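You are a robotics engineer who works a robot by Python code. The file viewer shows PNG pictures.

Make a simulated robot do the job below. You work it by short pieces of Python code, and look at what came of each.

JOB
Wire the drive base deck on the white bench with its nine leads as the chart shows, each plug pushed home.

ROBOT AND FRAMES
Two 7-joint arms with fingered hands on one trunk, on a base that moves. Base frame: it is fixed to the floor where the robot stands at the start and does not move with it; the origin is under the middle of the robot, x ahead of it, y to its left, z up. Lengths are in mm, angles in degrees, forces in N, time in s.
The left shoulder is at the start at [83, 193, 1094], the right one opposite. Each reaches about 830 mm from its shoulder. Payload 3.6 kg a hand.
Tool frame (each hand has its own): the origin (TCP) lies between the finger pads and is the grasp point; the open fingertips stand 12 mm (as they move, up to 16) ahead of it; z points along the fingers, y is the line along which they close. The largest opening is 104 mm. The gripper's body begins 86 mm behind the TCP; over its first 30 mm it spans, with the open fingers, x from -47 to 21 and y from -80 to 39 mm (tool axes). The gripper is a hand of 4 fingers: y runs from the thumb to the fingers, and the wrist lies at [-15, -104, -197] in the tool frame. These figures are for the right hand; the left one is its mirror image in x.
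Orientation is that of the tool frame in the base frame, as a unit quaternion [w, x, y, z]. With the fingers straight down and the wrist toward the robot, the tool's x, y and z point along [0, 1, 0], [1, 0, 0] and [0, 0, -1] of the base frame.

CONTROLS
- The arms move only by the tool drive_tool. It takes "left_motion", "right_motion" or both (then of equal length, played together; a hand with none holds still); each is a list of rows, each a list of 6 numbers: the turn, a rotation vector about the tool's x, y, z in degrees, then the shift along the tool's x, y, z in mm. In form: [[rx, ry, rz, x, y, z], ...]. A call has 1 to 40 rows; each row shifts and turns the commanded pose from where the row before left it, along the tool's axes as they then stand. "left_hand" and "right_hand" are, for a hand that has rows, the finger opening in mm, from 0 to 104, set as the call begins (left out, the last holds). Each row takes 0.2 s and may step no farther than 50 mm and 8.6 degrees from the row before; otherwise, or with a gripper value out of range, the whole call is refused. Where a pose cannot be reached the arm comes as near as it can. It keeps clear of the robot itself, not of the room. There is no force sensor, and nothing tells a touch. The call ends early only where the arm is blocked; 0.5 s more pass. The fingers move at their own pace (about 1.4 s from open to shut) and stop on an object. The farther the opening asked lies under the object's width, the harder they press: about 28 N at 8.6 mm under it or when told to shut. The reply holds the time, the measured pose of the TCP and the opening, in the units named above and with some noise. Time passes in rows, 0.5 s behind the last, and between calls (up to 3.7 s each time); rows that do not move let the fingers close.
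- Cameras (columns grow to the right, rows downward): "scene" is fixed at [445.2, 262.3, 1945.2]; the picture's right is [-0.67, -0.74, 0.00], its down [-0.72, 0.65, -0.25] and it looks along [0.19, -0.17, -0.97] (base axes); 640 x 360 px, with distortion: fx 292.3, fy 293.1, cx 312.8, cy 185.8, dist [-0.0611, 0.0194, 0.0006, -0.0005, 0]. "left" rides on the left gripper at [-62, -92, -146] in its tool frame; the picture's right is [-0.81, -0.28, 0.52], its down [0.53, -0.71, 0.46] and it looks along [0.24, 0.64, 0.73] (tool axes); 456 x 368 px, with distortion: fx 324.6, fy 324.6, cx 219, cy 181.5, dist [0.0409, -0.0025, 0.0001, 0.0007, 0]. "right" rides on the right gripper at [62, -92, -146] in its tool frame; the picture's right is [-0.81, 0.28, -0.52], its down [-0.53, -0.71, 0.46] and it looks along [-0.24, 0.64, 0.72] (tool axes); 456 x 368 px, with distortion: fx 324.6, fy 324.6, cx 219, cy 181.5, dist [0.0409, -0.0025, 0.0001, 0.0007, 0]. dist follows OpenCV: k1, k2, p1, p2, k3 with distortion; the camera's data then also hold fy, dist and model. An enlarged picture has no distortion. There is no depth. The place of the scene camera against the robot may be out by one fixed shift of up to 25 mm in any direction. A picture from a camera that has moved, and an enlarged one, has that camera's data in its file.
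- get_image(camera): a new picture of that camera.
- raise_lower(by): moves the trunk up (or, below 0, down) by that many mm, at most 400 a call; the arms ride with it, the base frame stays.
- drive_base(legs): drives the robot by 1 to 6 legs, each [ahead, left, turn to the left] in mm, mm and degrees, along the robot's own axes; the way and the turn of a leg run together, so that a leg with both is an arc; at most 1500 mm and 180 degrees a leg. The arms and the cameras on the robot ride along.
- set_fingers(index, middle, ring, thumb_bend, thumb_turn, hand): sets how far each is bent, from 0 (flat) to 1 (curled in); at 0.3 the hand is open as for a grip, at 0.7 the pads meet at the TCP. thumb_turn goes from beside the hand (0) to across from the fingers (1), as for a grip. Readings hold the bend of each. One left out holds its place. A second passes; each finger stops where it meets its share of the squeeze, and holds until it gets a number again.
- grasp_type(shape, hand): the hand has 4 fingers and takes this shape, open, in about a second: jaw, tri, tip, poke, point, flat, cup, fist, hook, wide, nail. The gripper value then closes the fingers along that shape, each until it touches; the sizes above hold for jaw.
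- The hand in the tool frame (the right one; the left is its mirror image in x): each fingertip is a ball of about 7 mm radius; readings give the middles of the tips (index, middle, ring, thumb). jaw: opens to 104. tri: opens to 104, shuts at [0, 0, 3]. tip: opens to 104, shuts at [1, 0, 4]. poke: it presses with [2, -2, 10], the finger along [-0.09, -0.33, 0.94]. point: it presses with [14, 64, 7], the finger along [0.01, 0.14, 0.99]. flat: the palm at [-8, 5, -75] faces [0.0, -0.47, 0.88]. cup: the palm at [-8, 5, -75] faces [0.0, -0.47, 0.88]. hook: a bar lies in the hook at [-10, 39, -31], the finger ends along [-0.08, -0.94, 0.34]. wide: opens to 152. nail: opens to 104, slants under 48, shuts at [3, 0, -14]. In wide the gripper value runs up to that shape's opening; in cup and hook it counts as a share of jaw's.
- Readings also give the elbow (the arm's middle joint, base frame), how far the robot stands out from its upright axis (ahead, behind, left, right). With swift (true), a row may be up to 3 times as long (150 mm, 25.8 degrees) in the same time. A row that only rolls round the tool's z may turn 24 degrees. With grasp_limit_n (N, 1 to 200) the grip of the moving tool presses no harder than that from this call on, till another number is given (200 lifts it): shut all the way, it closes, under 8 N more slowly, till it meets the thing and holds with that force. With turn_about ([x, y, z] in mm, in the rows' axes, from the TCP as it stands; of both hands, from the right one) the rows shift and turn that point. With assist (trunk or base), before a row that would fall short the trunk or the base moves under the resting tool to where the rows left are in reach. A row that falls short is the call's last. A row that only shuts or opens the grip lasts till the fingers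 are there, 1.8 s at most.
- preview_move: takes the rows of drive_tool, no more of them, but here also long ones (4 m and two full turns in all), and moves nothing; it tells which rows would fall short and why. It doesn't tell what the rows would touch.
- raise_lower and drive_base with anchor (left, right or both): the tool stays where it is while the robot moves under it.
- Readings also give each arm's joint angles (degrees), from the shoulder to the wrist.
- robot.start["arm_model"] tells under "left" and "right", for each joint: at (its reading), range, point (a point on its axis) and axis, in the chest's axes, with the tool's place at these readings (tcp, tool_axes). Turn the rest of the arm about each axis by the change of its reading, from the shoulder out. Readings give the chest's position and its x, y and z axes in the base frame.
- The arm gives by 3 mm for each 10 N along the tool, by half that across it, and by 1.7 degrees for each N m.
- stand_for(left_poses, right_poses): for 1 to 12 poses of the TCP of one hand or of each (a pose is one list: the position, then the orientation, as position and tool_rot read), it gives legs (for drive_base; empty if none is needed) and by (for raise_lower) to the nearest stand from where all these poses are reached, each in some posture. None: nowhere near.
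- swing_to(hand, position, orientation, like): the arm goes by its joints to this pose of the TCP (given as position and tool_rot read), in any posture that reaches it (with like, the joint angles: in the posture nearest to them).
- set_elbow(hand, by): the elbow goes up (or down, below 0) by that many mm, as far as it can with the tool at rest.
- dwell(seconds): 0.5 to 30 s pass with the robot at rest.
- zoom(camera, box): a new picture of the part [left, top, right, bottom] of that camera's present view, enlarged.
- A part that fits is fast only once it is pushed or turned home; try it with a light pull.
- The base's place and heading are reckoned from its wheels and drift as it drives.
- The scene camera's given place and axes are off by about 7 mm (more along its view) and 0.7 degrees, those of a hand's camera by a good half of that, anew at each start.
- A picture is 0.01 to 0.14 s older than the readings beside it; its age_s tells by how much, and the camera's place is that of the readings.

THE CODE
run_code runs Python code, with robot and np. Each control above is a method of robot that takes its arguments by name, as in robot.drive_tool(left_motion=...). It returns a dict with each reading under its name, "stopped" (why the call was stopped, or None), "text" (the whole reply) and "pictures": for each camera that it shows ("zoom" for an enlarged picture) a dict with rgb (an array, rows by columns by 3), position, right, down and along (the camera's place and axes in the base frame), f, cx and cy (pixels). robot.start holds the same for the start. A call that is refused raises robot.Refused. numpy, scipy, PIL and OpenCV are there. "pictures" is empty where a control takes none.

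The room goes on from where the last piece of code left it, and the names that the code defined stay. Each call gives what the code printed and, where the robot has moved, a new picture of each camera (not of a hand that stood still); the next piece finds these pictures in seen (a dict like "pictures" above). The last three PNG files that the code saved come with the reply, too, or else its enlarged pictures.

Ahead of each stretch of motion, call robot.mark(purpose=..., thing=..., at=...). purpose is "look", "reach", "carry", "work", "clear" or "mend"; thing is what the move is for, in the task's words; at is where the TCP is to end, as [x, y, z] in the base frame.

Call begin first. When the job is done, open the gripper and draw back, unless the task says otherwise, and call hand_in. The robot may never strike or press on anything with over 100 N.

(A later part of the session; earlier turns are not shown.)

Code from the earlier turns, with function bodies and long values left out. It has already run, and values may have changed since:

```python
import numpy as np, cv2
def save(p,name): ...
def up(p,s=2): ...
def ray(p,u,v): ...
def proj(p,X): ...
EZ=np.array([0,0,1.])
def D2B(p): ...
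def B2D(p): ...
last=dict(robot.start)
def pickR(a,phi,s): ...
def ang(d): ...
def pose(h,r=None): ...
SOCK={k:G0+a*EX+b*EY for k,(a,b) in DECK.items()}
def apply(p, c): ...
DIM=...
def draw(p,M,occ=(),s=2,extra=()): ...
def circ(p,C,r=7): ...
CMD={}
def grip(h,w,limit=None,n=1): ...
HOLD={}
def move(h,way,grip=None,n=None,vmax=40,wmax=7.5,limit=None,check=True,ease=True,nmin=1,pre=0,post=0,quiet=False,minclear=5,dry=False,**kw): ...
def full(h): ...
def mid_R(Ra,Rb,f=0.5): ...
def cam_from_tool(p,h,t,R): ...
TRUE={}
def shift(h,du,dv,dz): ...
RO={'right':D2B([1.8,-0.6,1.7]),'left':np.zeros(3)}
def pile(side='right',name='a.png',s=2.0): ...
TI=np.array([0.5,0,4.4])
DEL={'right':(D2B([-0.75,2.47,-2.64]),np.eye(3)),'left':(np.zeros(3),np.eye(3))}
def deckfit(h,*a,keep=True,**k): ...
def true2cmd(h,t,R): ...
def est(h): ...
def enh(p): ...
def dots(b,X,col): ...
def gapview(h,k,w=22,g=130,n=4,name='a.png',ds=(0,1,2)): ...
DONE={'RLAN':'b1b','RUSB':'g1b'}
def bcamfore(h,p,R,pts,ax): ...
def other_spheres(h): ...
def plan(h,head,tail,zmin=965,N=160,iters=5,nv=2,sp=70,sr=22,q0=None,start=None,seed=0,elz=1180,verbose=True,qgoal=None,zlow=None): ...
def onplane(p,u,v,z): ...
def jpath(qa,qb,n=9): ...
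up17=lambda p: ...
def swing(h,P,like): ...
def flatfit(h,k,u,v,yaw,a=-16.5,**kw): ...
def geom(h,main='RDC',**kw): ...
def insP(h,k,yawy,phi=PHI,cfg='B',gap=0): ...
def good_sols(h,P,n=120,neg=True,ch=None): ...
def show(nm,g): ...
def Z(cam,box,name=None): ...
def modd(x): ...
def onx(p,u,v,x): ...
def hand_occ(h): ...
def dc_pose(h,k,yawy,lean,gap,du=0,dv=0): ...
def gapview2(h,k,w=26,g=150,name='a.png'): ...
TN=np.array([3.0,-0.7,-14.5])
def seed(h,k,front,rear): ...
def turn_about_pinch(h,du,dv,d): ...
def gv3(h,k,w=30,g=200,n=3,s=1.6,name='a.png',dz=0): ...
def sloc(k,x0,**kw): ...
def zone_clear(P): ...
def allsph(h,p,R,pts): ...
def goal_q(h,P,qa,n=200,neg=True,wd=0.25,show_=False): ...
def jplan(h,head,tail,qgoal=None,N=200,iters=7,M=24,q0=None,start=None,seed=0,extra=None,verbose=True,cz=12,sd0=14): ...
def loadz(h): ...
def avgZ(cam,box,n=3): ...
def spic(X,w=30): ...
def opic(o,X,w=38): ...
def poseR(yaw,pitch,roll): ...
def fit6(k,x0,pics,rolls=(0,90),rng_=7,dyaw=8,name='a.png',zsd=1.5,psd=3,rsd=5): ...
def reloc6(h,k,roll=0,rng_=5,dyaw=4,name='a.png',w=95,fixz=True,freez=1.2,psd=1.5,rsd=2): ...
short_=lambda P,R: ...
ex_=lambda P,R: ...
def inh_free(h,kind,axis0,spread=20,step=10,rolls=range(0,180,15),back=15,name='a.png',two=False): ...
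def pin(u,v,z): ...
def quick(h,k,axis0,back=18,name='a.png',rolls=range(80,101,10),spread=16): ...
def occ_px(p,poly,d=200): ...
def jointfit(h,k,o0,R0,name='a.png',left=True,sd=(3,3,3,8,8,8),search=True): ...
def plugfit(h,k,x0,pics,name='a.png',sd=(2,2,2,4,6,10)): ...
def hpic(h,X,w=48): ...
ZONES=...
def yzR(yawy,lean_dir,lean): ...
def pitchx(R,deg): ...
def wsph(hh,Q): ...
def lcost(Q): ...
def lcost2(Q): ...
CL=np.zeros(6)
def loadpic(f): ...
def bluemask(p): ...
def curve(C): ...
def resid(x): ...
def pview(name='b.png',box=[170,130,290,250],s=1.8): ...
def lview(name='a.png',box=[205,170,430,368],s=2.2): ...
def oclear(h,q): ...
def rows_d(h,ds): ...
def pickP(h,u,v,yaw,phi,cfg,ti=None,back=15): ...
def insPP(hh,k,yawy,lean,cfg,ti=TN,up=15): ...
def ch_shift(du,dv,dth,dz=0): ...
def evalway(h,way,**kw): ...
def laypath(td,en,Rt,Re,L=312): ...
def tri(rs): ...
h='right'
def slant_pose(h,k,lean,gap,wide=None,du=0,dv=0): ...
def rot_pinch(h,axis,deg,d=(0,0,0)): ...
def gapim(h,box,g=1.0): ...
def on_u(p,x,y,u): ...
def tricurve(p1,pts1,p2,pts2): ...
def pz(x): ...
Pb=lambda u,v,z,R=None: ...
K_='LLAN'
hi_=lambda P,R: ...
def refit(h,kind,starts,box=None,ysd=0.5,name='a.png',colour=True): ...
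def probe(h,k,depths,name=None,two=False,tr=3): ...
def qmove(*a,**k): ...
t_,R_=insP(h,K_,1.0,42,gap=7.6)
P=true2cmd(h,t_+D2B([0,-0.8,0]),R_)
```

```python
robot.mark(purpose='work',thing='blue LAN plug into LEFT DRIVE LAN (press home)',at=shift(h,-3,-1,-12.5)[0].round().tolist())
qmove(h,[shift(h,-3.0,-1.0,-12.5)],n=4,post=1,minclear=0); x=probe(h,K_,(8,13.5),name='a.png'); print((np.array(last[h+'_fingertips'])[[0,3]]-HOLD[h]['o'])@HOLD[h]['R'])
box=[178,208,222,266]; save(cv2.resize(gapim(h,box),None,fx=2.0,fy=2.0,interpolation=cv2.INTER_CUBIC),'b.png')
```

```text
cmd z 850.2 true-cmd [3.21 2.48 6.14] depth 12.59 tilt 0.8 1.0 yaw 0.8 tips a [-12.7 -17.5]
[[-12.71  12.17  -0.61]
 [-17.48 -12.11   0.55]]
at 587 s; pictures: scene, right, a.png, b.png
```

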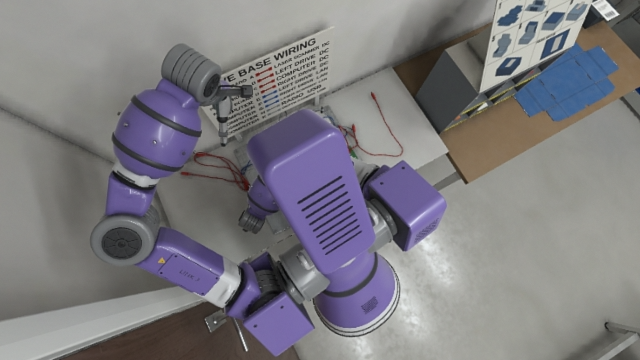

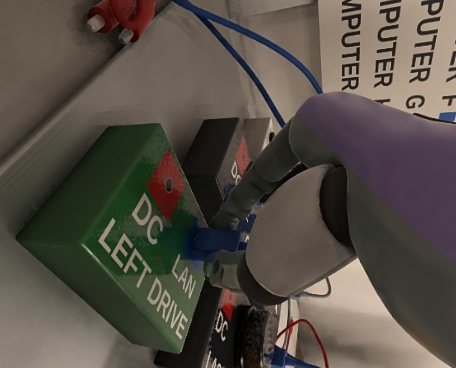

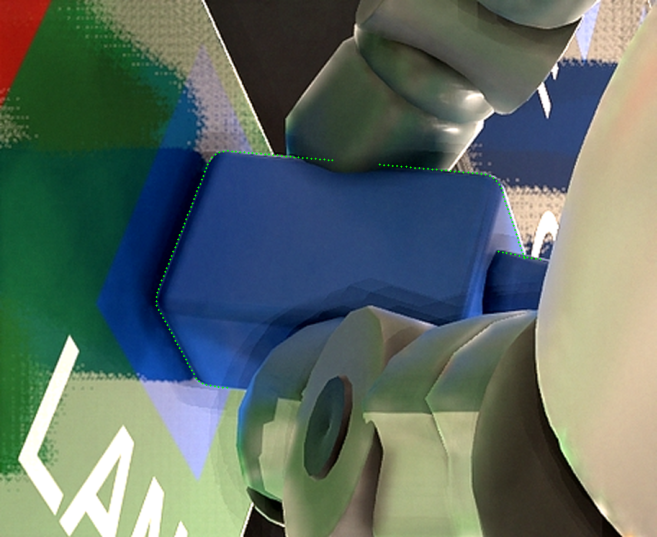

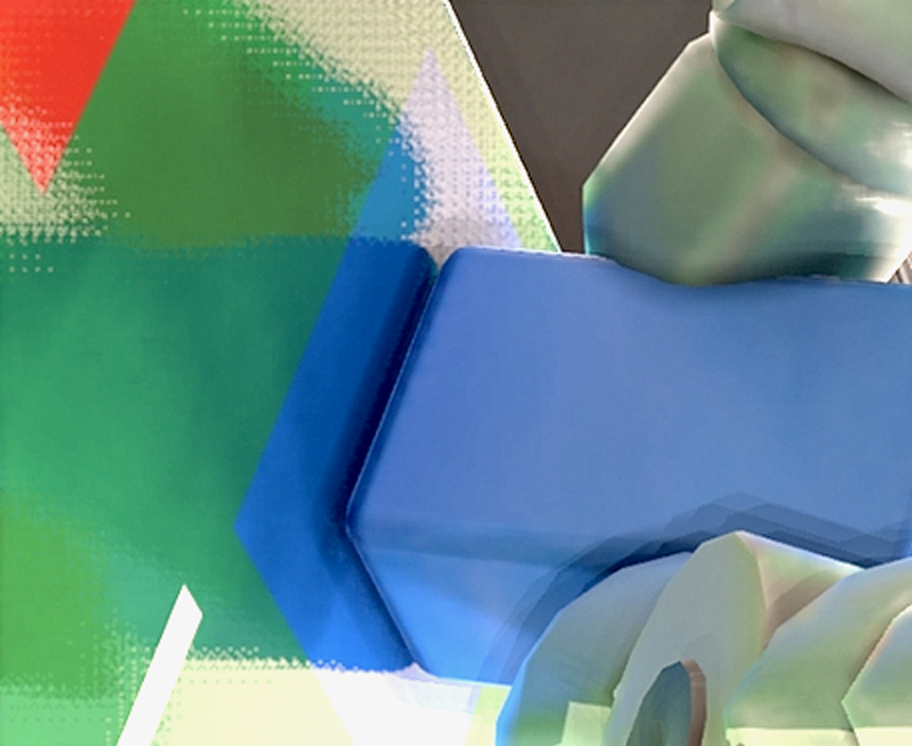

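```python
qmove(h,[shift(h,0.4,0.6,-2.5)],n=2,post=2,minclear=0); x=probe(h,K_,(10,13.5)); a=gapim(h,box)
robot.mark(purpose='work',thing='blue LAN plug in LEFT DRIVE LAN (light pull)',at=shift(h,2,2,12)[0].round().tolist())
qmove(h,[shift(h,2.2,1.8,8.5)],n=2,post=1,minclear=0); x=probe(h,K_,(10,13.5))
qmove(h,[shift(h,0.2,0.3,2)],n=1,post=1,minclear=0); x=probe(h,K_,(9,13.5)); b=gapim(h,box)
save(cv2.resize(np.hstack([a,b]),None,fx=1.4,fy=1.4,interpolation=cv2.INTER_CUBIC),'b.png')
```

```text
cmd z 847.7 true-cmd [2.66 2.61 7.64] depth 12.83 tilt 0.2 0.1 yaw 1.5 tips a [-11.8 -16.6]
   cmd z 856.2 true-cmd [1.25 0.79 1.66] depth 12.77 tilt 0.7 0.1 yaw 0.4 tips a [-13.5 -16.5]
   cmd z 858.2 true-cmd [0.78 0.4  0.67] depth 12.60 tilt 1.6 -0.4 yaw -0.1 tips a [-14.1 -17.5]
at 589 s; pictures: scene, b.png
```

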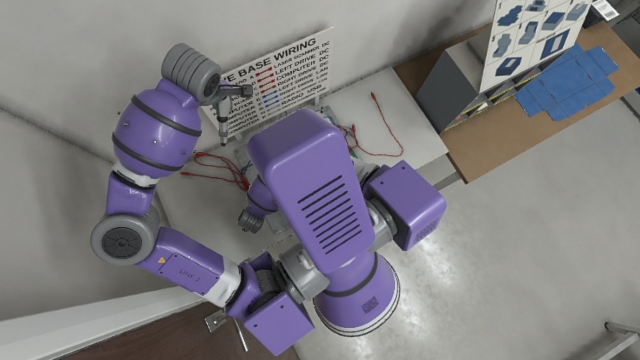

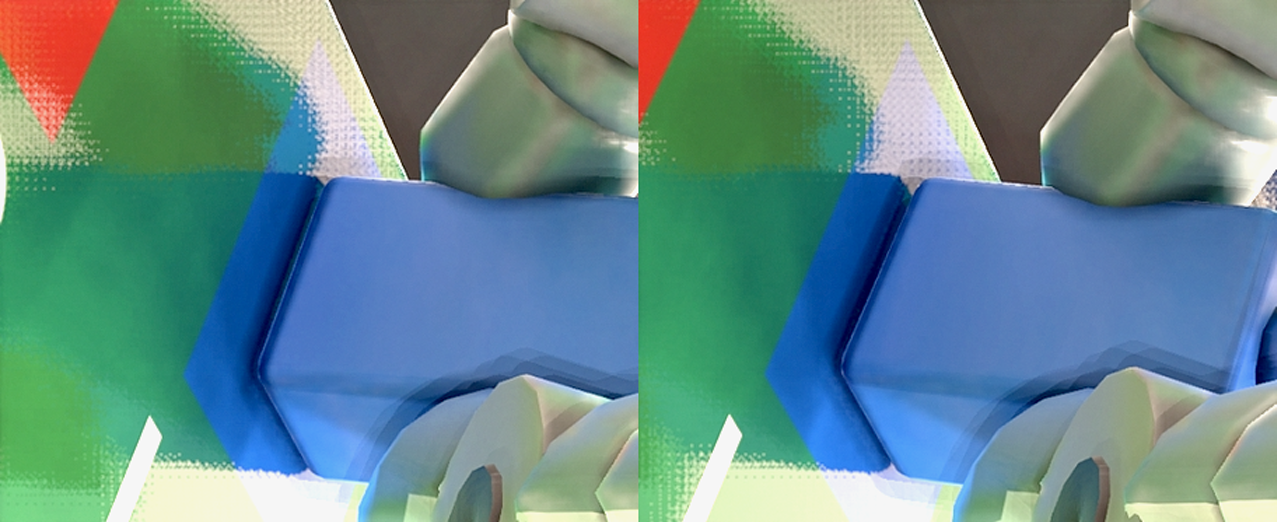

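```python
qmove(h,[shift(h,0.5,0.2,2)],n=1,post=2,minclear=0); x=probe(h,K_,(8,13.5)); b=gapim(h,box); print(last['right_fingertips'])
save(cv2.resize(b,None,fx=1.6,fy=1.6,interpolation=cv2.INTER_CUBIC),'b.png')
```

```text
cmd z 860.2 true-cmd [1.24 0.06 0.54] depth 11.13 tilt 2.0 0.9 yaw -0.6 tips a [-14.5 -19.2]
[[1.1, 12.6, 5.6], [-8.9, -2.6, -59.0], [-25.2, -5.1, -66.1], [-1.1, -13.9, 2.4]]
at 591 s; pictures: scene, b.png
```

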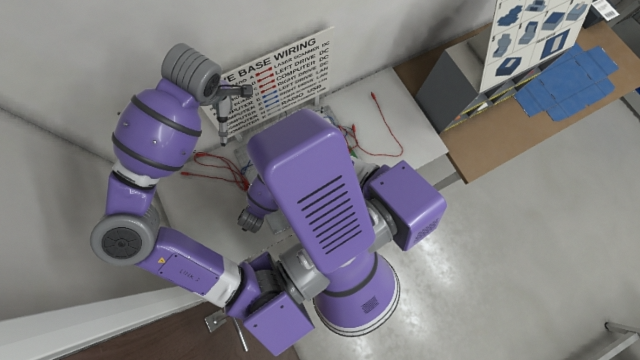

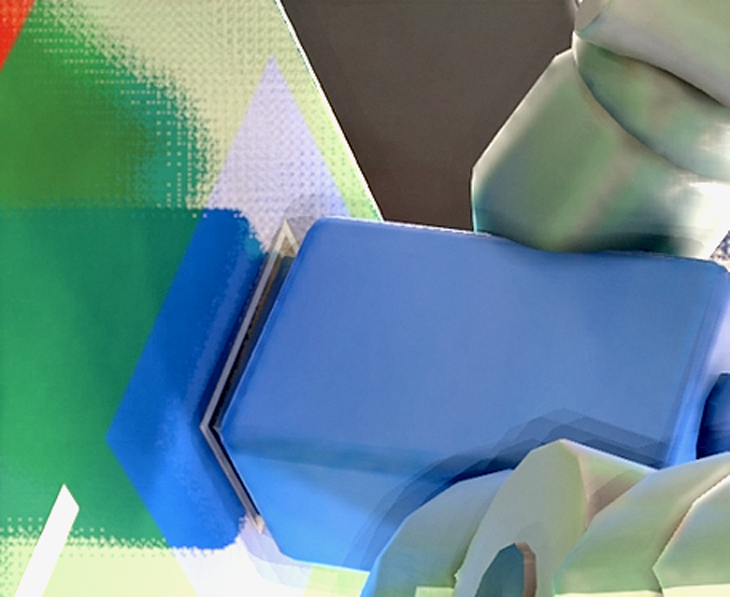

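```python
robot.mark(purpose='work',thing='blue LAN plug into LEFT DRIVE LAN (press home)',at=shift(h,-3,-2,-12)[0].round().tolist())
qmove(h,[shift(h,-2.6,-2.0,-12.5)],n=4,post=1,minclear=0); x=probe(h,K_,(10,13.5)); a=gapim(h,box)
qmove(h,[shift(h,1.8,1.5,6.5)],n=2,post=1,minclear=0); x=probe(h,K_,(10,13.5)); b=gapim(h,box)
save(cv2.resize(np.hstack([a,b]),None,fx=1.4,fy=1.4,interpolation=cv2.INTER_CUBIC),'b.png')
```

```text
cmd z 847.7 true-cmd [3.11 1.27 8.04] depth 12.59 tilt -0.8 0.4 yaw 2.6 tips a [-10.8 -16.9]
   cmd z 854.2 true-cmd [1.35 0.25 3.18] depth 12.66 tilt 0.5 1.2 yaw 2.2 tips a [-13.1 -19.4]
at 593 s; pictures: scene, right, b.png
```

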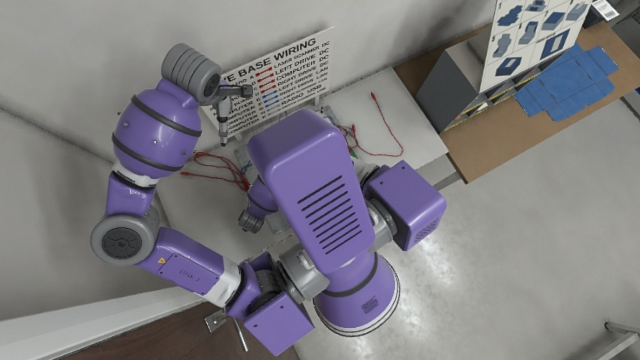

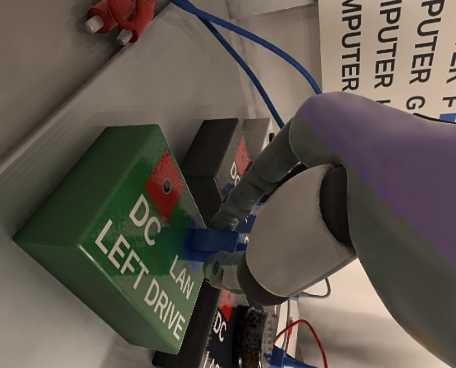

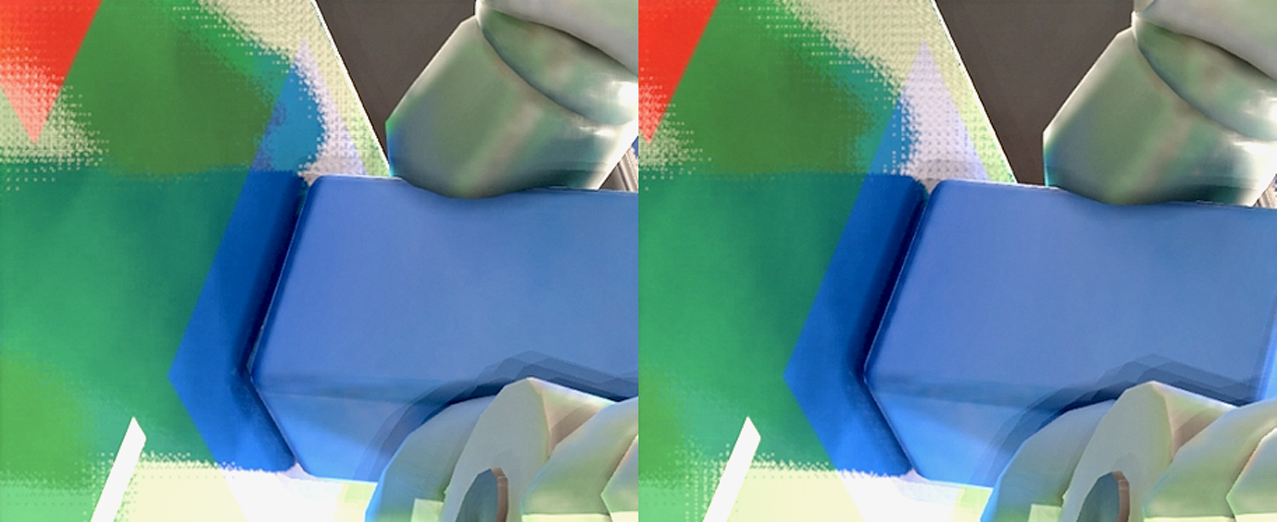

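```python
DONE['LLAN']='b3b'
robot.mark(purpose='clear',thing='blue LAN plug in LEFT DRIVE LAN',at=shift(h,-10,45,70)[0].round().tolist())
R_=CMD[h][1]; Rup=mid_R(R_,pickR(ang(170),75,1),.22)
w=[shift(h,0,3,4),shift(h,-2,18,24),(CMD[h][0]+D2B([-14,45,68]),Rup)]
print(evalway(h,w,vmax=18))
r=move(h,w,vmax=18,pre=2,grip=25,minclear=0,post=1)
pview('b.png',box=[180,130,275,225])
save(cv2.resize(gapim('left',[200,130,400,300]),None,fx=2.4,fy=2.4,interpolation=cv2.INTER_CUBIC),'c.png')
```

```text
{'n': 6, 'err': np.float64(0.0), 'clear': 53, 'marg': 5, 'q6': 100, 'oc': 114, 'cam': 0, 'dq': 6, 'end': array([ 109.,  -11., -116.,  105.,   60., -100.,   98.])}
right rows 6 max err 0.0 min clear 53 (sphere 9) min margin 5 end [ 109.  -11. -116.  105.   60. -100.   98.] elbow [ 676.  232. 1236.]
t=595.7 stopped=None | right uvz=[657.45 404.2  925.1 ] w=27.0 tips=[[0.3, 19.1, 3.2], [-1.2, -21.7, 2.4]] q=[94, -5, -105, 105, 45, -113, 88] elbow=[ 673.  203. 1166.]
  read-cmd [0.04 0.45 2.93] ang 0.45
at 596 s; pictures: scene, right, b.png, c.png
```

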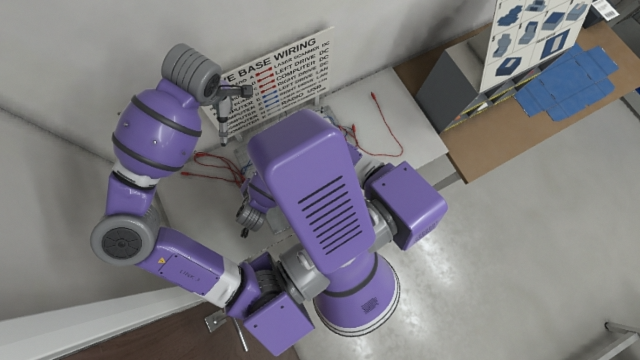

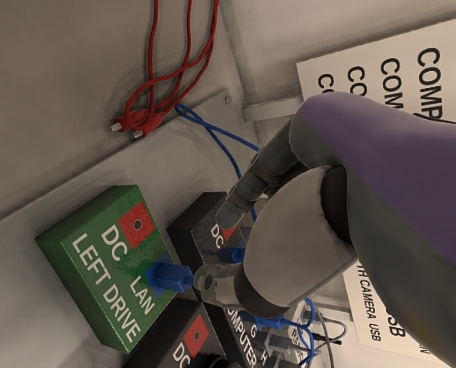

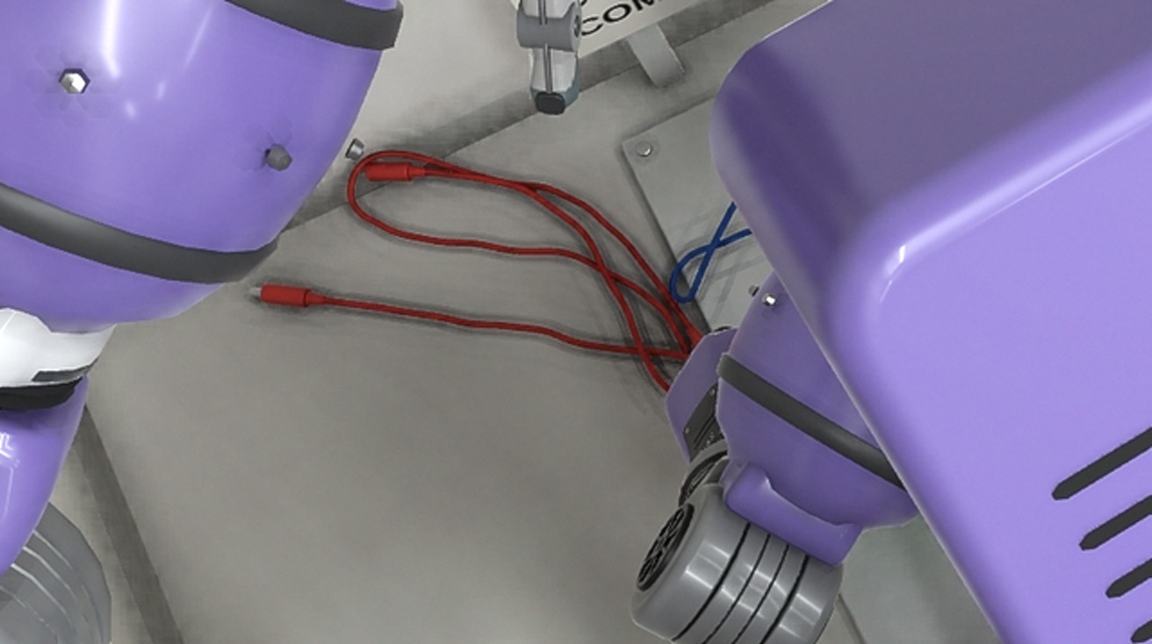

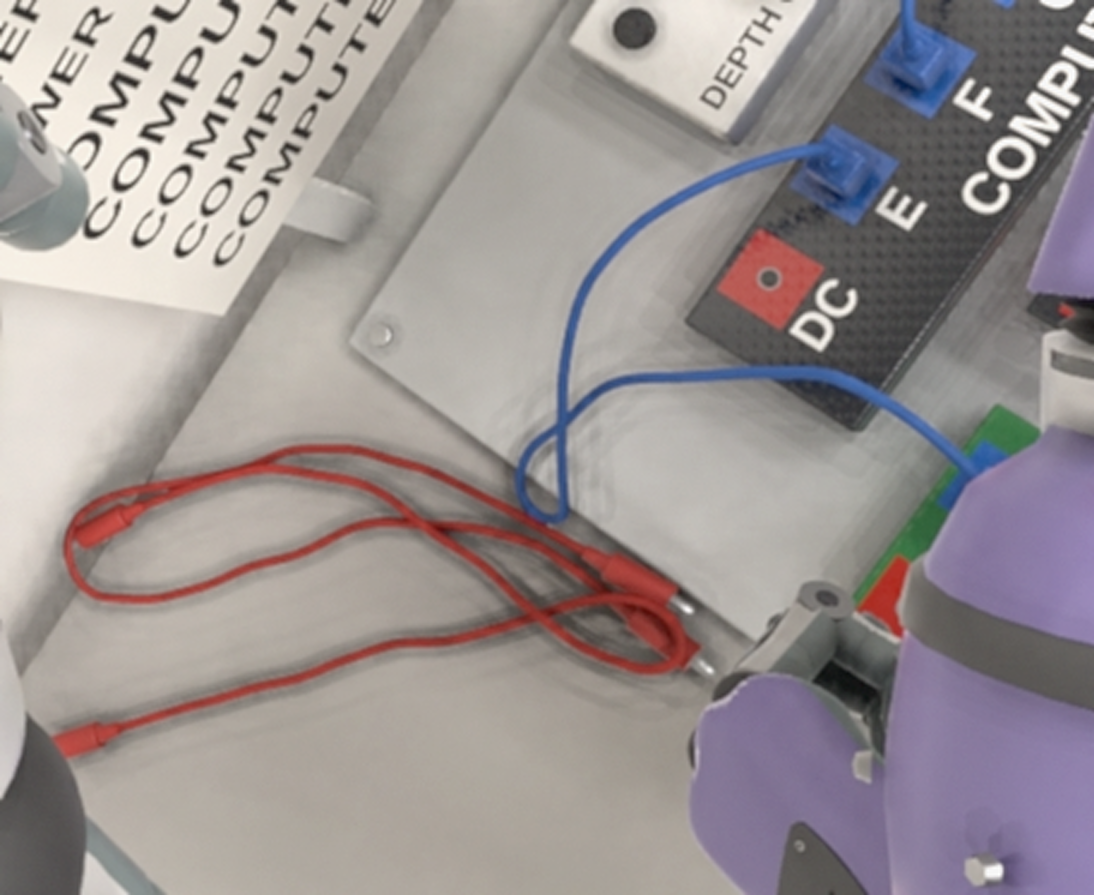

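```python
t,R=pose(h); deckfit(h,main='LDC',init=(t+RO[h],R),show=None,search=4)
pr=cam_from_tool(avgZ(h,[95,40,205,150],3),h,*TRUE[h]); save(cv2.resize(np.clip(pr['rgb']*1.7,0,255).astype(np.uint8),None,fx=2,fy=2,interpolation=cv2.INTER_CUBIC),'a.png')
pl=apply(avgZ('left',[275,215,345,272],3),CL); save(cv2.resize(np.clip(pl['rgb']*1.2,0,255).astype(np.uint8),None,fx=2,fy=2,interpolation=cv2.INTER_CUBIC),'c.png')
```

```text
deck: true-cmd [2.17 1.   3.33] true-read [2.13 0.55 0.4 ] rot [-0.    0.8   0.14] [] sd [0.1  0.14 0.2 ] LDC:37/48,19/24 LLAN:35/48,0/32 SDC:37/48,24/24
  TIP rel LDC [-18.23   3.17  55.74] front z 68.24 tilt u,v -10.4 10.3 yaw 18.6
at 596 s; pictures: a.png, c.png
```

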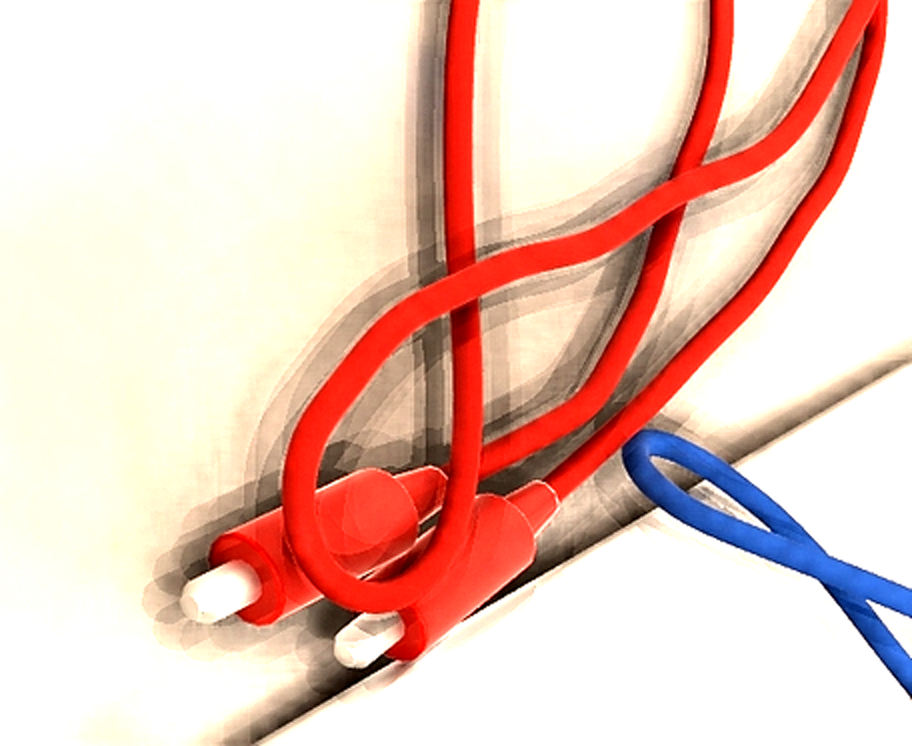

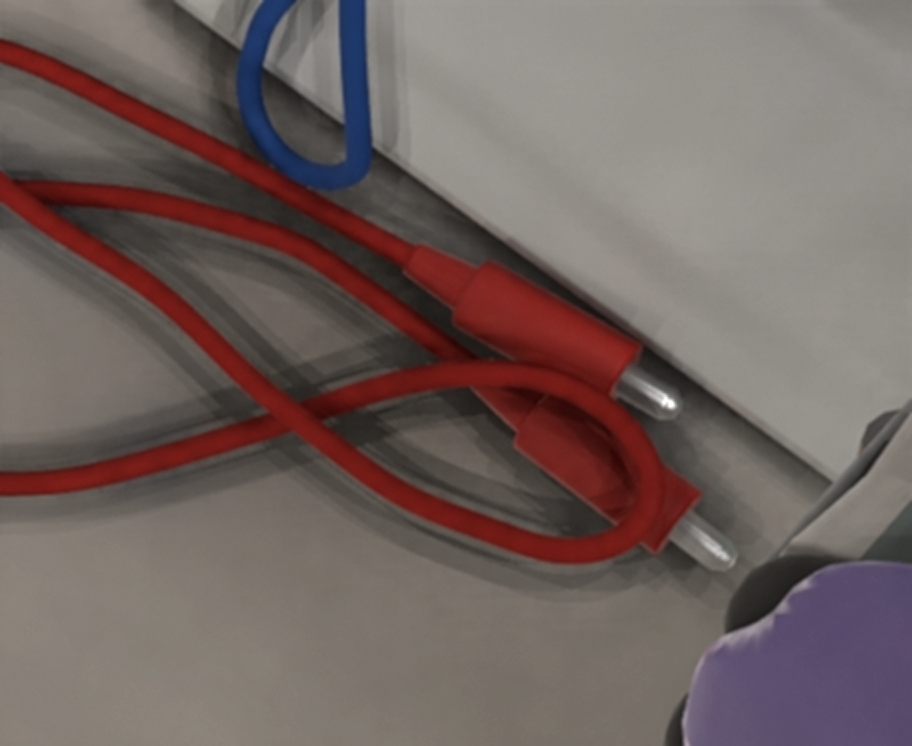

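```python
sc_=lambda L:[((x+.5)/2-.5,(y+.5)/2-.5) for x,y in L]
Lr=[(690,185),(590,243),(475,275),(400,325),(330,395),(300,470),(310,560),(375,595),(440,555),(465,470),(465,330)]
Ll=[(0,185),(150,285),(295,420),(380,485),(480,530),(570,550),(635,525),(650,470),(600,400),(500,373),(380,390)]
print(tricurve(pr,sc_(Lr[1:7]),pl,sc_(Ll[:8])))
print(tricurve(pr,sc_(Lr[7:]),pl,sc_(Ll[7:]+[(290,420),(150,460)])))
for nm,a,b in [('r4a tip',(190,602),(735,560)),('r4b tip',(345,650),(680,412)),('blue',(630,455),(340,185))]: print(nm,tri([ray(pr,*sc_([a])[0]),ray(pl,*sc_([b])[0])]))
```

```text
[[800. 489. 809.   0.]
 [773. 491. 812.   0.]
 [754. 489. 815.   0.]
 [739. 484. 814.   0.]
 [729. 478. 815.   0.]
 [727. 468. 813.   0.]]
[[728.  462.  820.    0. ]
 [745.  461.  815.    0. ]
 [757.  469.  812.    0. ]
 [771.  484.  809.    0.1]]
r4a tip (array([711.95, 467.98, 806.82]), [np.float64(0.6), np.float64(0.6)])
r4b tip (array([730.3 , 454.4 , 807.41]), [np.float64(0.4), np.float64(0.4)])
blue (array([790.76, 458.15, 809.88]), [np.float64(1.7), np.float64(1.7)])
at 596 s; pictures: none, as the robot has not moved
```

```python
DEL[h]=(D2B([1.4,0.0,1.2]),np.eye(3))
Rq=pitchx(pickR(ang(168),82,1),0); Xq=np.array([756.,489.3,814.3])
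Pq=lambda d,R=None:true2cmd(h,D2B(Xq+d)-(Rq if R is None else R)@TI,Rq if R is None else R)
show('pinch',good_sols(h,Pq([0,0,0]),n=80))
ZONES.append(([660,330,0],[830,440,915]))
tail=[Pq([-3,2,55]),Pq([0,0,22])]
way=jplan(h,[],tail,extra=short_,iters=8); print(evalway(h,way,vmax=30)); print(np.array([B2D(p[0]) for p in way]).round())
```

```text
pinch [ 80.   8. -91.  68.  82. -40. -15.] m31 cl48 el[ 659.  128. 1099.]
cost 24.0 pen(marg,sing,clear,cords,other,body,cam) [0.  0.  0.  0.5 0.  0.  0. ] from [ 105.   -9. -114.  105.   57. -103.   96.] to [ 76.  10. -77.  77.  70. -53. -10.]
{'n': 15, 'err': np.float64(0.0), 'clear': 63, 'marg': 13, 'q6': 40, 'oc': 78, 'cam': 0, 'dq': 9, 'end': array([ 83.,   9., -92.,  72.,  82., -40., -11.])}
[[656. 429. 938.]
 [664. 444. 951.]
 [674. 453. 957.]
 [681. 460. 955.]
 [685. 466. 948.]
 [685. 472. 936.]
 [684. 478. 922.]
 [683. 485. 907.]
 [685. 491. 893.]
 [694. 496. 882.]
 [714. 498. 875.]
 [753. 491. 872.]
 [756. 489. 839.]]
at 596 s; pictures: none, as the robot has not moved
```

```python
way=[(D2B([700,462,930]),mid_R(CMD[h][1],Rq,.55)),Pq([-8,1,62]),Pq([0,0,20])]
e=evalway(h,way,vmax=28); print(e)
robot.mark(purpose='reach',thing='red DC lead (its loop, to lift it off the other)',at=Pq([0,0,0])[0].round().tolist())
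r=move(h,way,vmax=28,grip=8,post=1,limit=10)
tt,Rt=est(h); p=cam_from_tool(Z(h,[150,190,290,310]),h,tt,Rt)
cord=np.array([D2B(a) for a in [(773,491,812),(763,490,813.5),(754,489,815),(746,487,814.5),(739,484,814),(729,478,815)]])
save(draw(p,[],extra=[(circ(p,tt+Rt@np.array(last[h+'_fingertips'][i])),(255,255,0)) for i in(0,3)]+[(cord,(0,255,0))]),'a.png'); pview('b.png',box=[215,160,275,205])
```

```text
{'n': 12, 'err': np.float64(0.0), 'clear': 62, 'marg': 13, 'q6': 35, 'oc': 112, 'cam': 0, 'dq': 21, 'end': array([  88.,    9., -101.,   72.,   89.,  -35.,  -11.])}
right rows 12 max err 0.0 min clear 62 (sphere 9) min margin 13 end [  88.    9. -101.   72.   89.  -35.  -11.] elbow [ 676.  126. 1134.]
t=598.5 stopped=None | right uvz=[757.08 489.66 841.1 ] w=7.6 tips=[[1.4, 9.7, 4.2], [-0.3, -11.8, 2.4]] q=[81, 10, -90, 72, 80, -42, -11] elbow=[ 665.  124. 1104.]
  read-cmd [1.4  0.59 3.71] ang 0.15
at 599 s; pictures: scene, right, a.png, b.png
```

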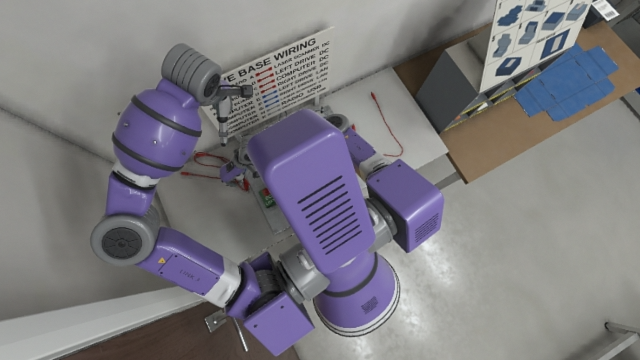

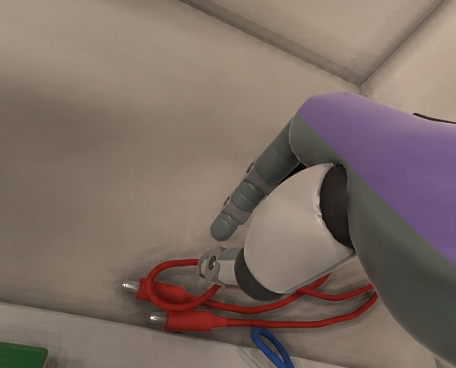

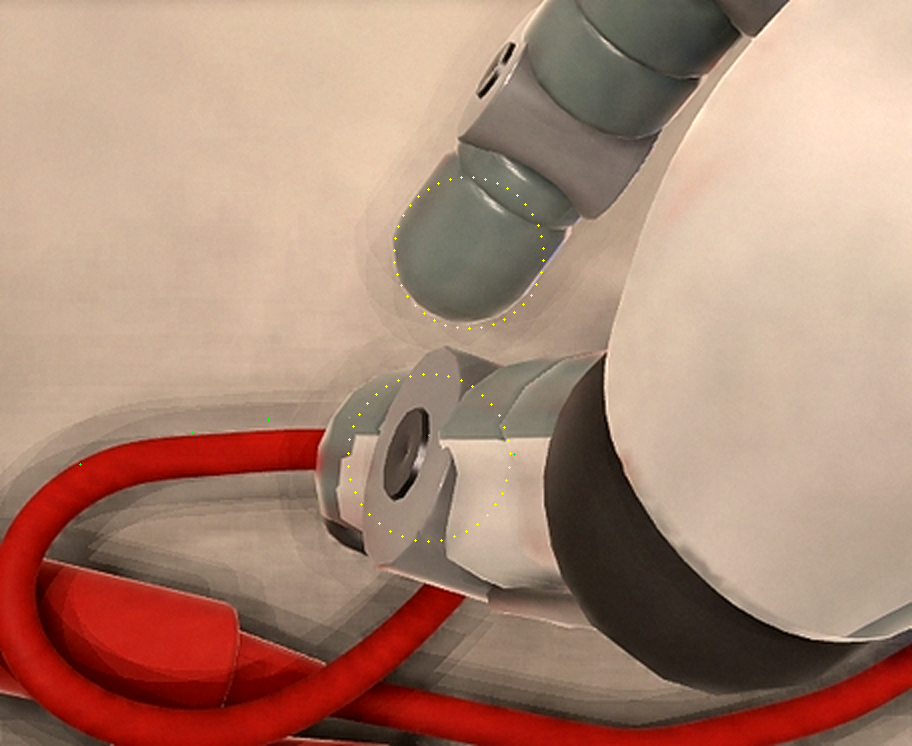

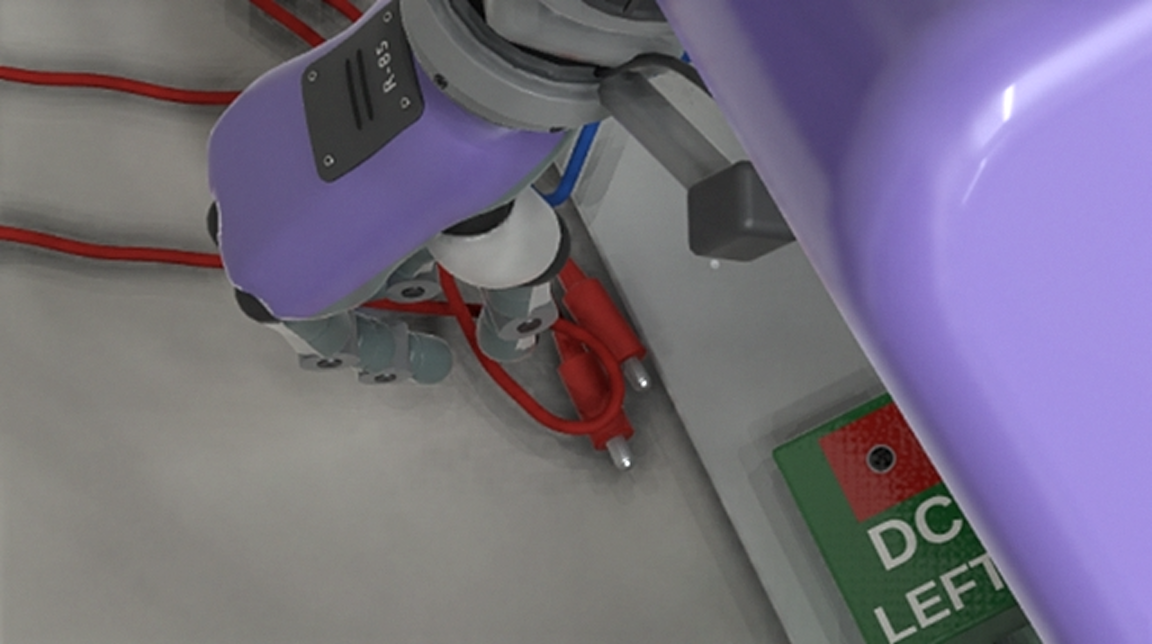

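```python
import inspect
T=pile('left','a.png',2.2)
save(full('right'),'b.png')
lview('c.png')
```

```text
at 599 s; pictures: a.png, b.png, c.png
```

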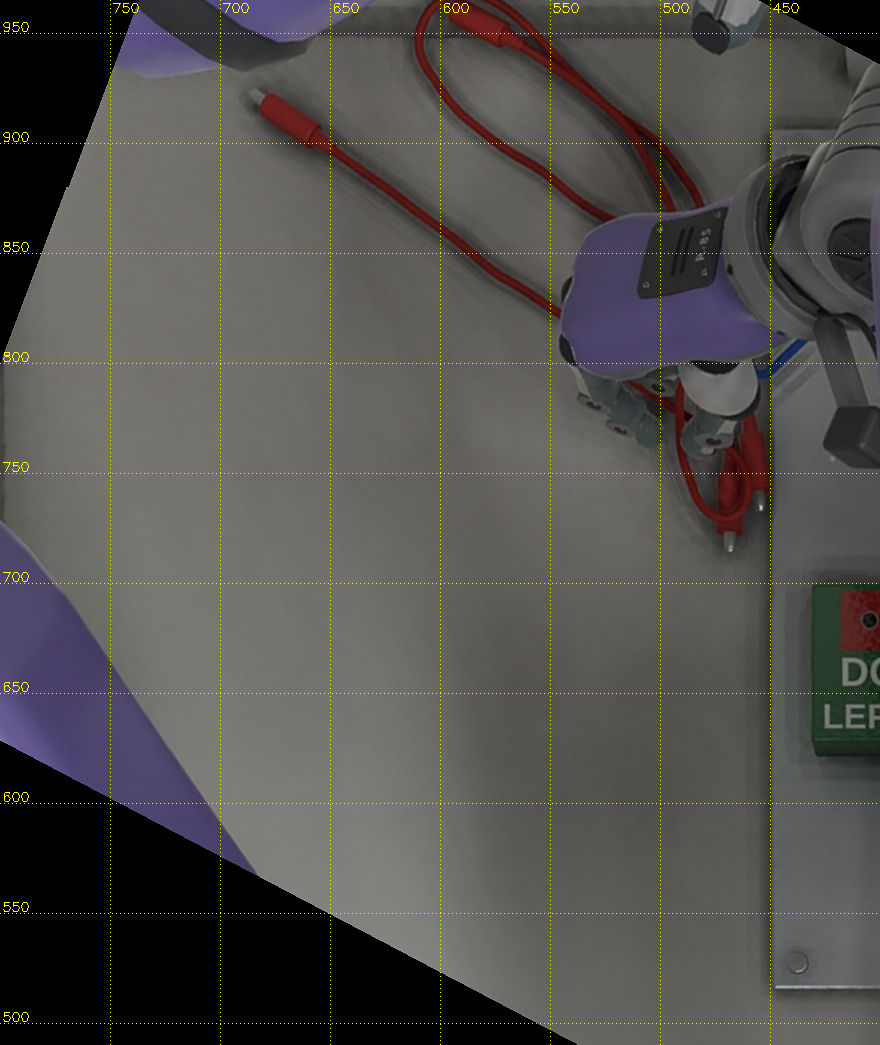

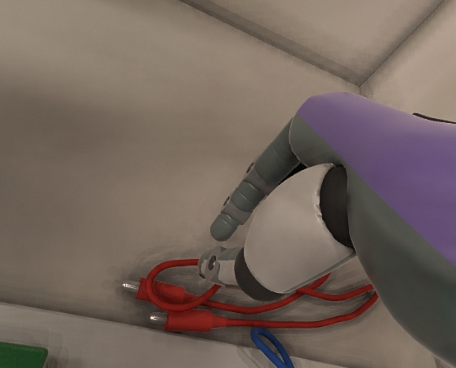

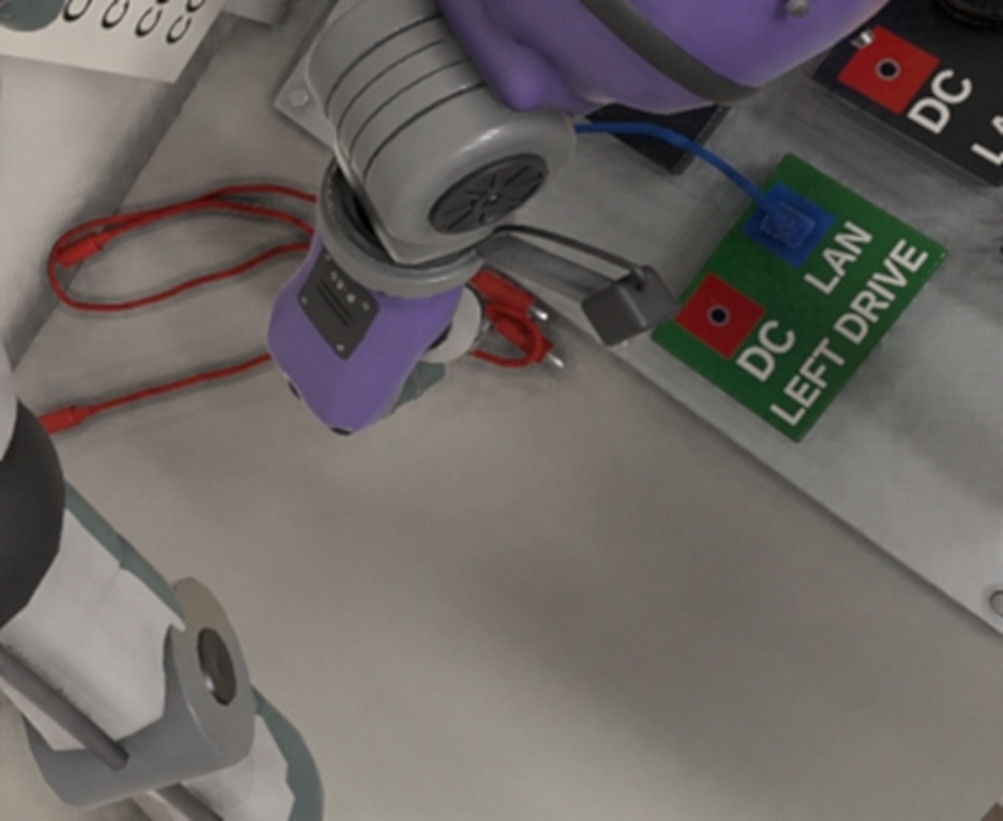

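```python
h='right'
print(TI,TN,DEL[h][0],B2D(pose(h)[0]),B2D(CMD[h][0]),last['right_fingertips'],DIM['dc'])
p=avgZ('right',[135,215,275,335],2)
t,R=est(h) if callable(est) else None
c=cam_from_tool(p,h,t,R)
im=up(c,2).copy()
for X,col in [(D2B(Xq),(0,255,0)),(t+R@TI,(255,255,0))]:
    u=proj(c,X); cv2.circle(im,(int(u[0]*2),int(u[1]*2)),4,col,-1)
save(im,'a.png')
```

```text
[0.5 0.  4.4] [  3.   -0.7 -14.5] [ 1.36 -0.35  1.2 ] [757.08 489.66 841.1 ] [755.68 489.07 837.39] [[1.4, 9.7, 4.2], [-8.8, -3.7, -47.2], [-24.5, -6.8, -55.7], [-0.3, -11.8, 2.4]] {'L': 26.0, 'W': 11.95, 'T': 11.95, 'l': 9.35, 'w': 5.5, 't': 5.5, 'c': 2.0, 'cd': 1.35, 'r': 0.8, 'rl': 10, 'r1': 4.2, 'r2': 2.65}
at 599 s; pictures: a.png
```

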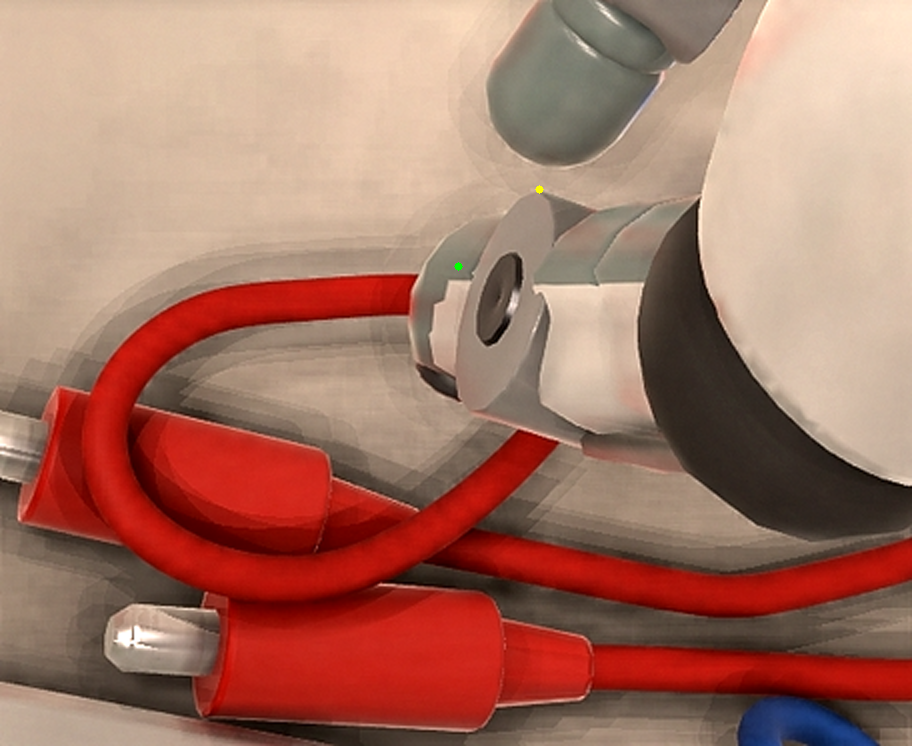

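```python
P=Pq([0,-1.3,-3])
robot.mark(purpose='reach',thing='red DC lead (loop)',at=P[0].round().tolist())
move(h,[P],vmax=12,minclear=-3)
p=avgZ('right',[150,190,290,310],1); save(p,'a.png')
print(last['right_fingertips'])
```

```text
right rows 2 max err 0.0 min clear 45 (sphere 9) min margin 31 end [ 79.   8. -90.  68.  80. -40. -15.] elbow [ 656.  127. 1093.]
t=599.4 stopped=None | right uvz=[757.18 488.86 816.3 ] w=7.6 tips=[[1.4, 9.7, 4.2], [-0.3, -11.8, 2.4]] q=[79, 8, -90, 68, 80, -40, -15] elbow=[ 658.  127. 1095.]
  read-cmd [1.5  1.09 1.91] ang 0.15
[[1.4, 9.7, 4.2], [-8.8, -3.7, -47.2], [-24.5, -6.8, -55.7], [-0.3, -11.8, 2.4]]
at 599 s; pictures: scene, right, a.png
```

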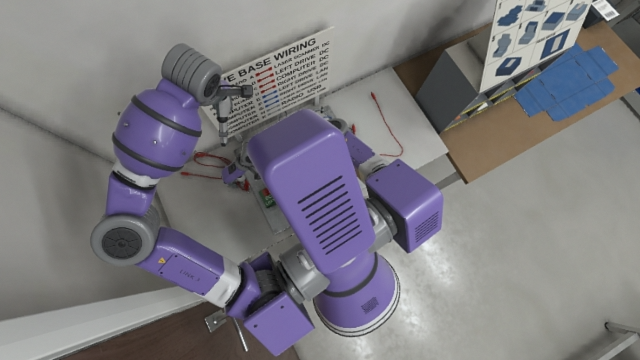

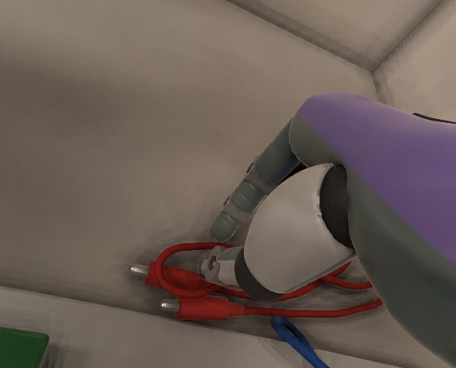

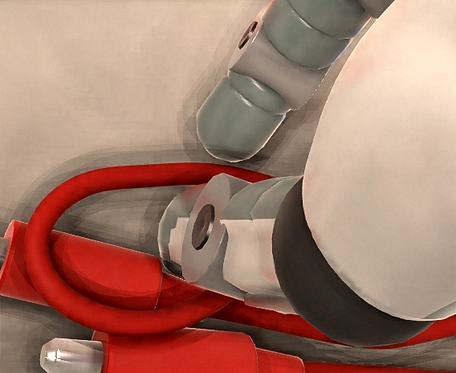

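```python
grip(h,0,limit=12)
print(last['right_fingertips'])
robot.mark(purpose='carry',thing='red DC lead',at=shift(h,0,8,60)[0].round().tolist())
move(h,[shift(h,0,3,25),shift(h,-3,12,60)],vmax=20,minclear=-3)
lview('a.png')
```

```text
t=600.4 stopped=None | right uvz=[757.23 488.66 816.4 ] w=0.0 tips=[[0.7, 6.8, 4.9], [0.5, -6.6, 4.7]] q=[79, 8, -90, 68, 80, -40, -15] elbow=[ 658.  127. 1095.]
[[0.7, 6.8, 4.9], [-8.8, -3.7, -47.2], [-24.5, -6.8, -55.7], [0.5, -6.6, 4.7]]
right rows 5 max err 0.0 min clear 51 (sphere 9) min margin 32 end [ 84.   9. -88.  76.  78. -46.  -6.] elbow [ 670.  123. 1120.]
t=602.4 stopped=None | right uvz=[752.71 499.89 876.6 ] w=0.0 tips=[[1.9, 2.1, 3.6], [-0.4, -7.9, 4.8]] q=[85, 10, -89, 76, 79, -45, -6] elbow=[ 674.  121. 1123.]
  read-cmd [0.03 0.12 2.21] ang 0.18
at 602 s; pictures: scene, right, a.png
```

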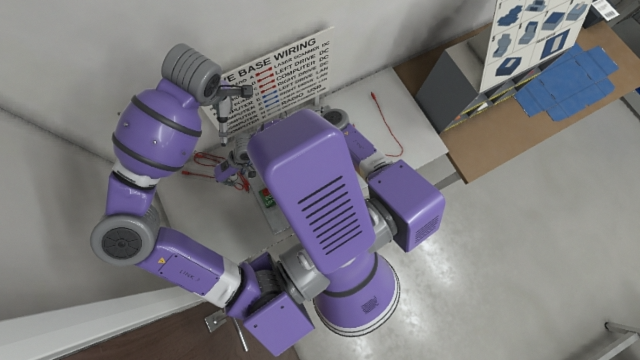

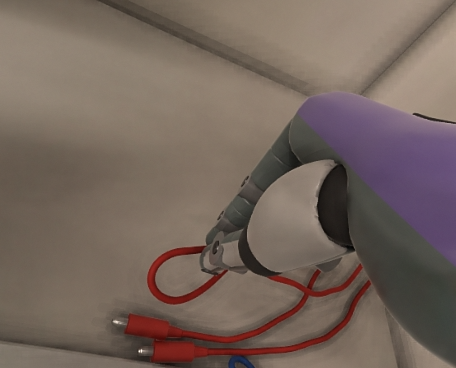

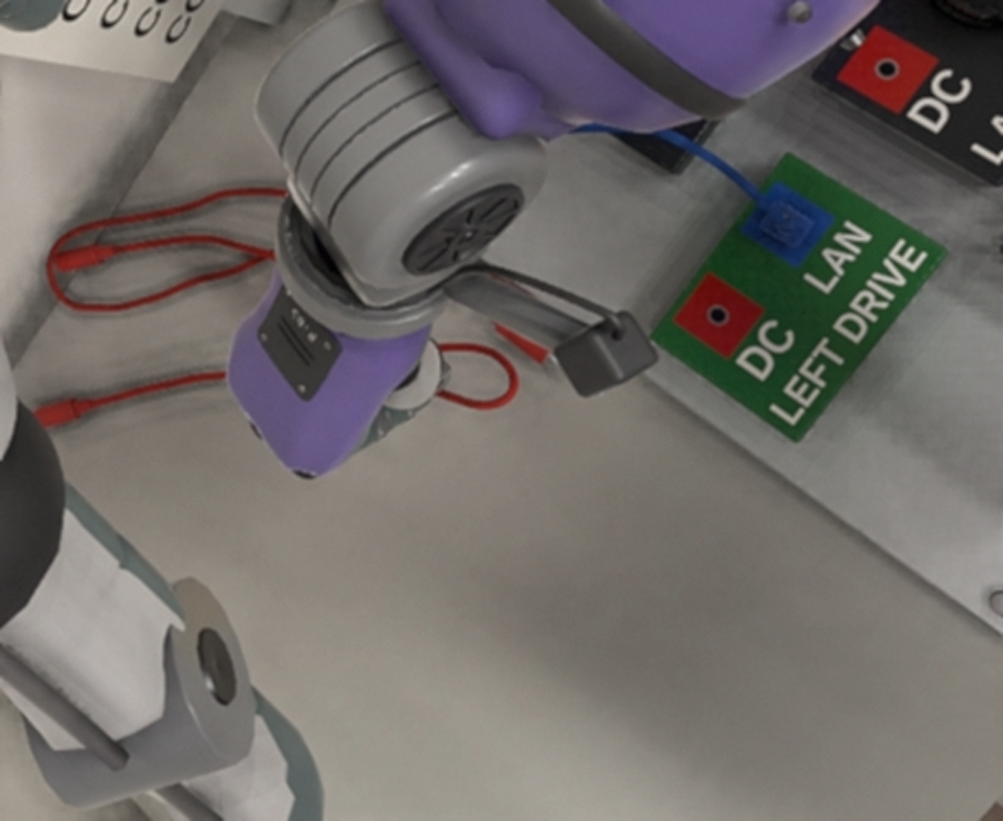

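```python
p=avgZ('right',[135,200,305,340],2); save(up(p,2),'a.png')
pview('b.png',box=[170,130,270,210])
print(last['right_fingertips'],last.get('right_finger bends'))
print([k for k in last.keys()])
```

```text
[[1.9, 2.1, 3.6], [-8.9, -1.6, -58.3], [-24.7, -5.1, -65.1], [-0.4, -7.9, 4.8]] None
['stopped', 'text', 't', 'left_position', 'left_tool_rot', 'left_gripper_width', 'left_shape', 'left_bend', 'left_fingertips', 'left_joint angles', 'left_elbow', 'right_position', 'right_tool_rot', 'right_gripper_width', 'right_shape', 'right_bend', 'right_fingertips', 'right_joint angles', 'right_elbow', 'trunk travel left (down, up)', 'robot x, y, heading', 'stands out', 'chest position', 'chest axes', 'pictures', 'arm_model', "right joints allow a turn about the tool's z of", 'taken']
at 602 s; pictures: a.png, b.png
```

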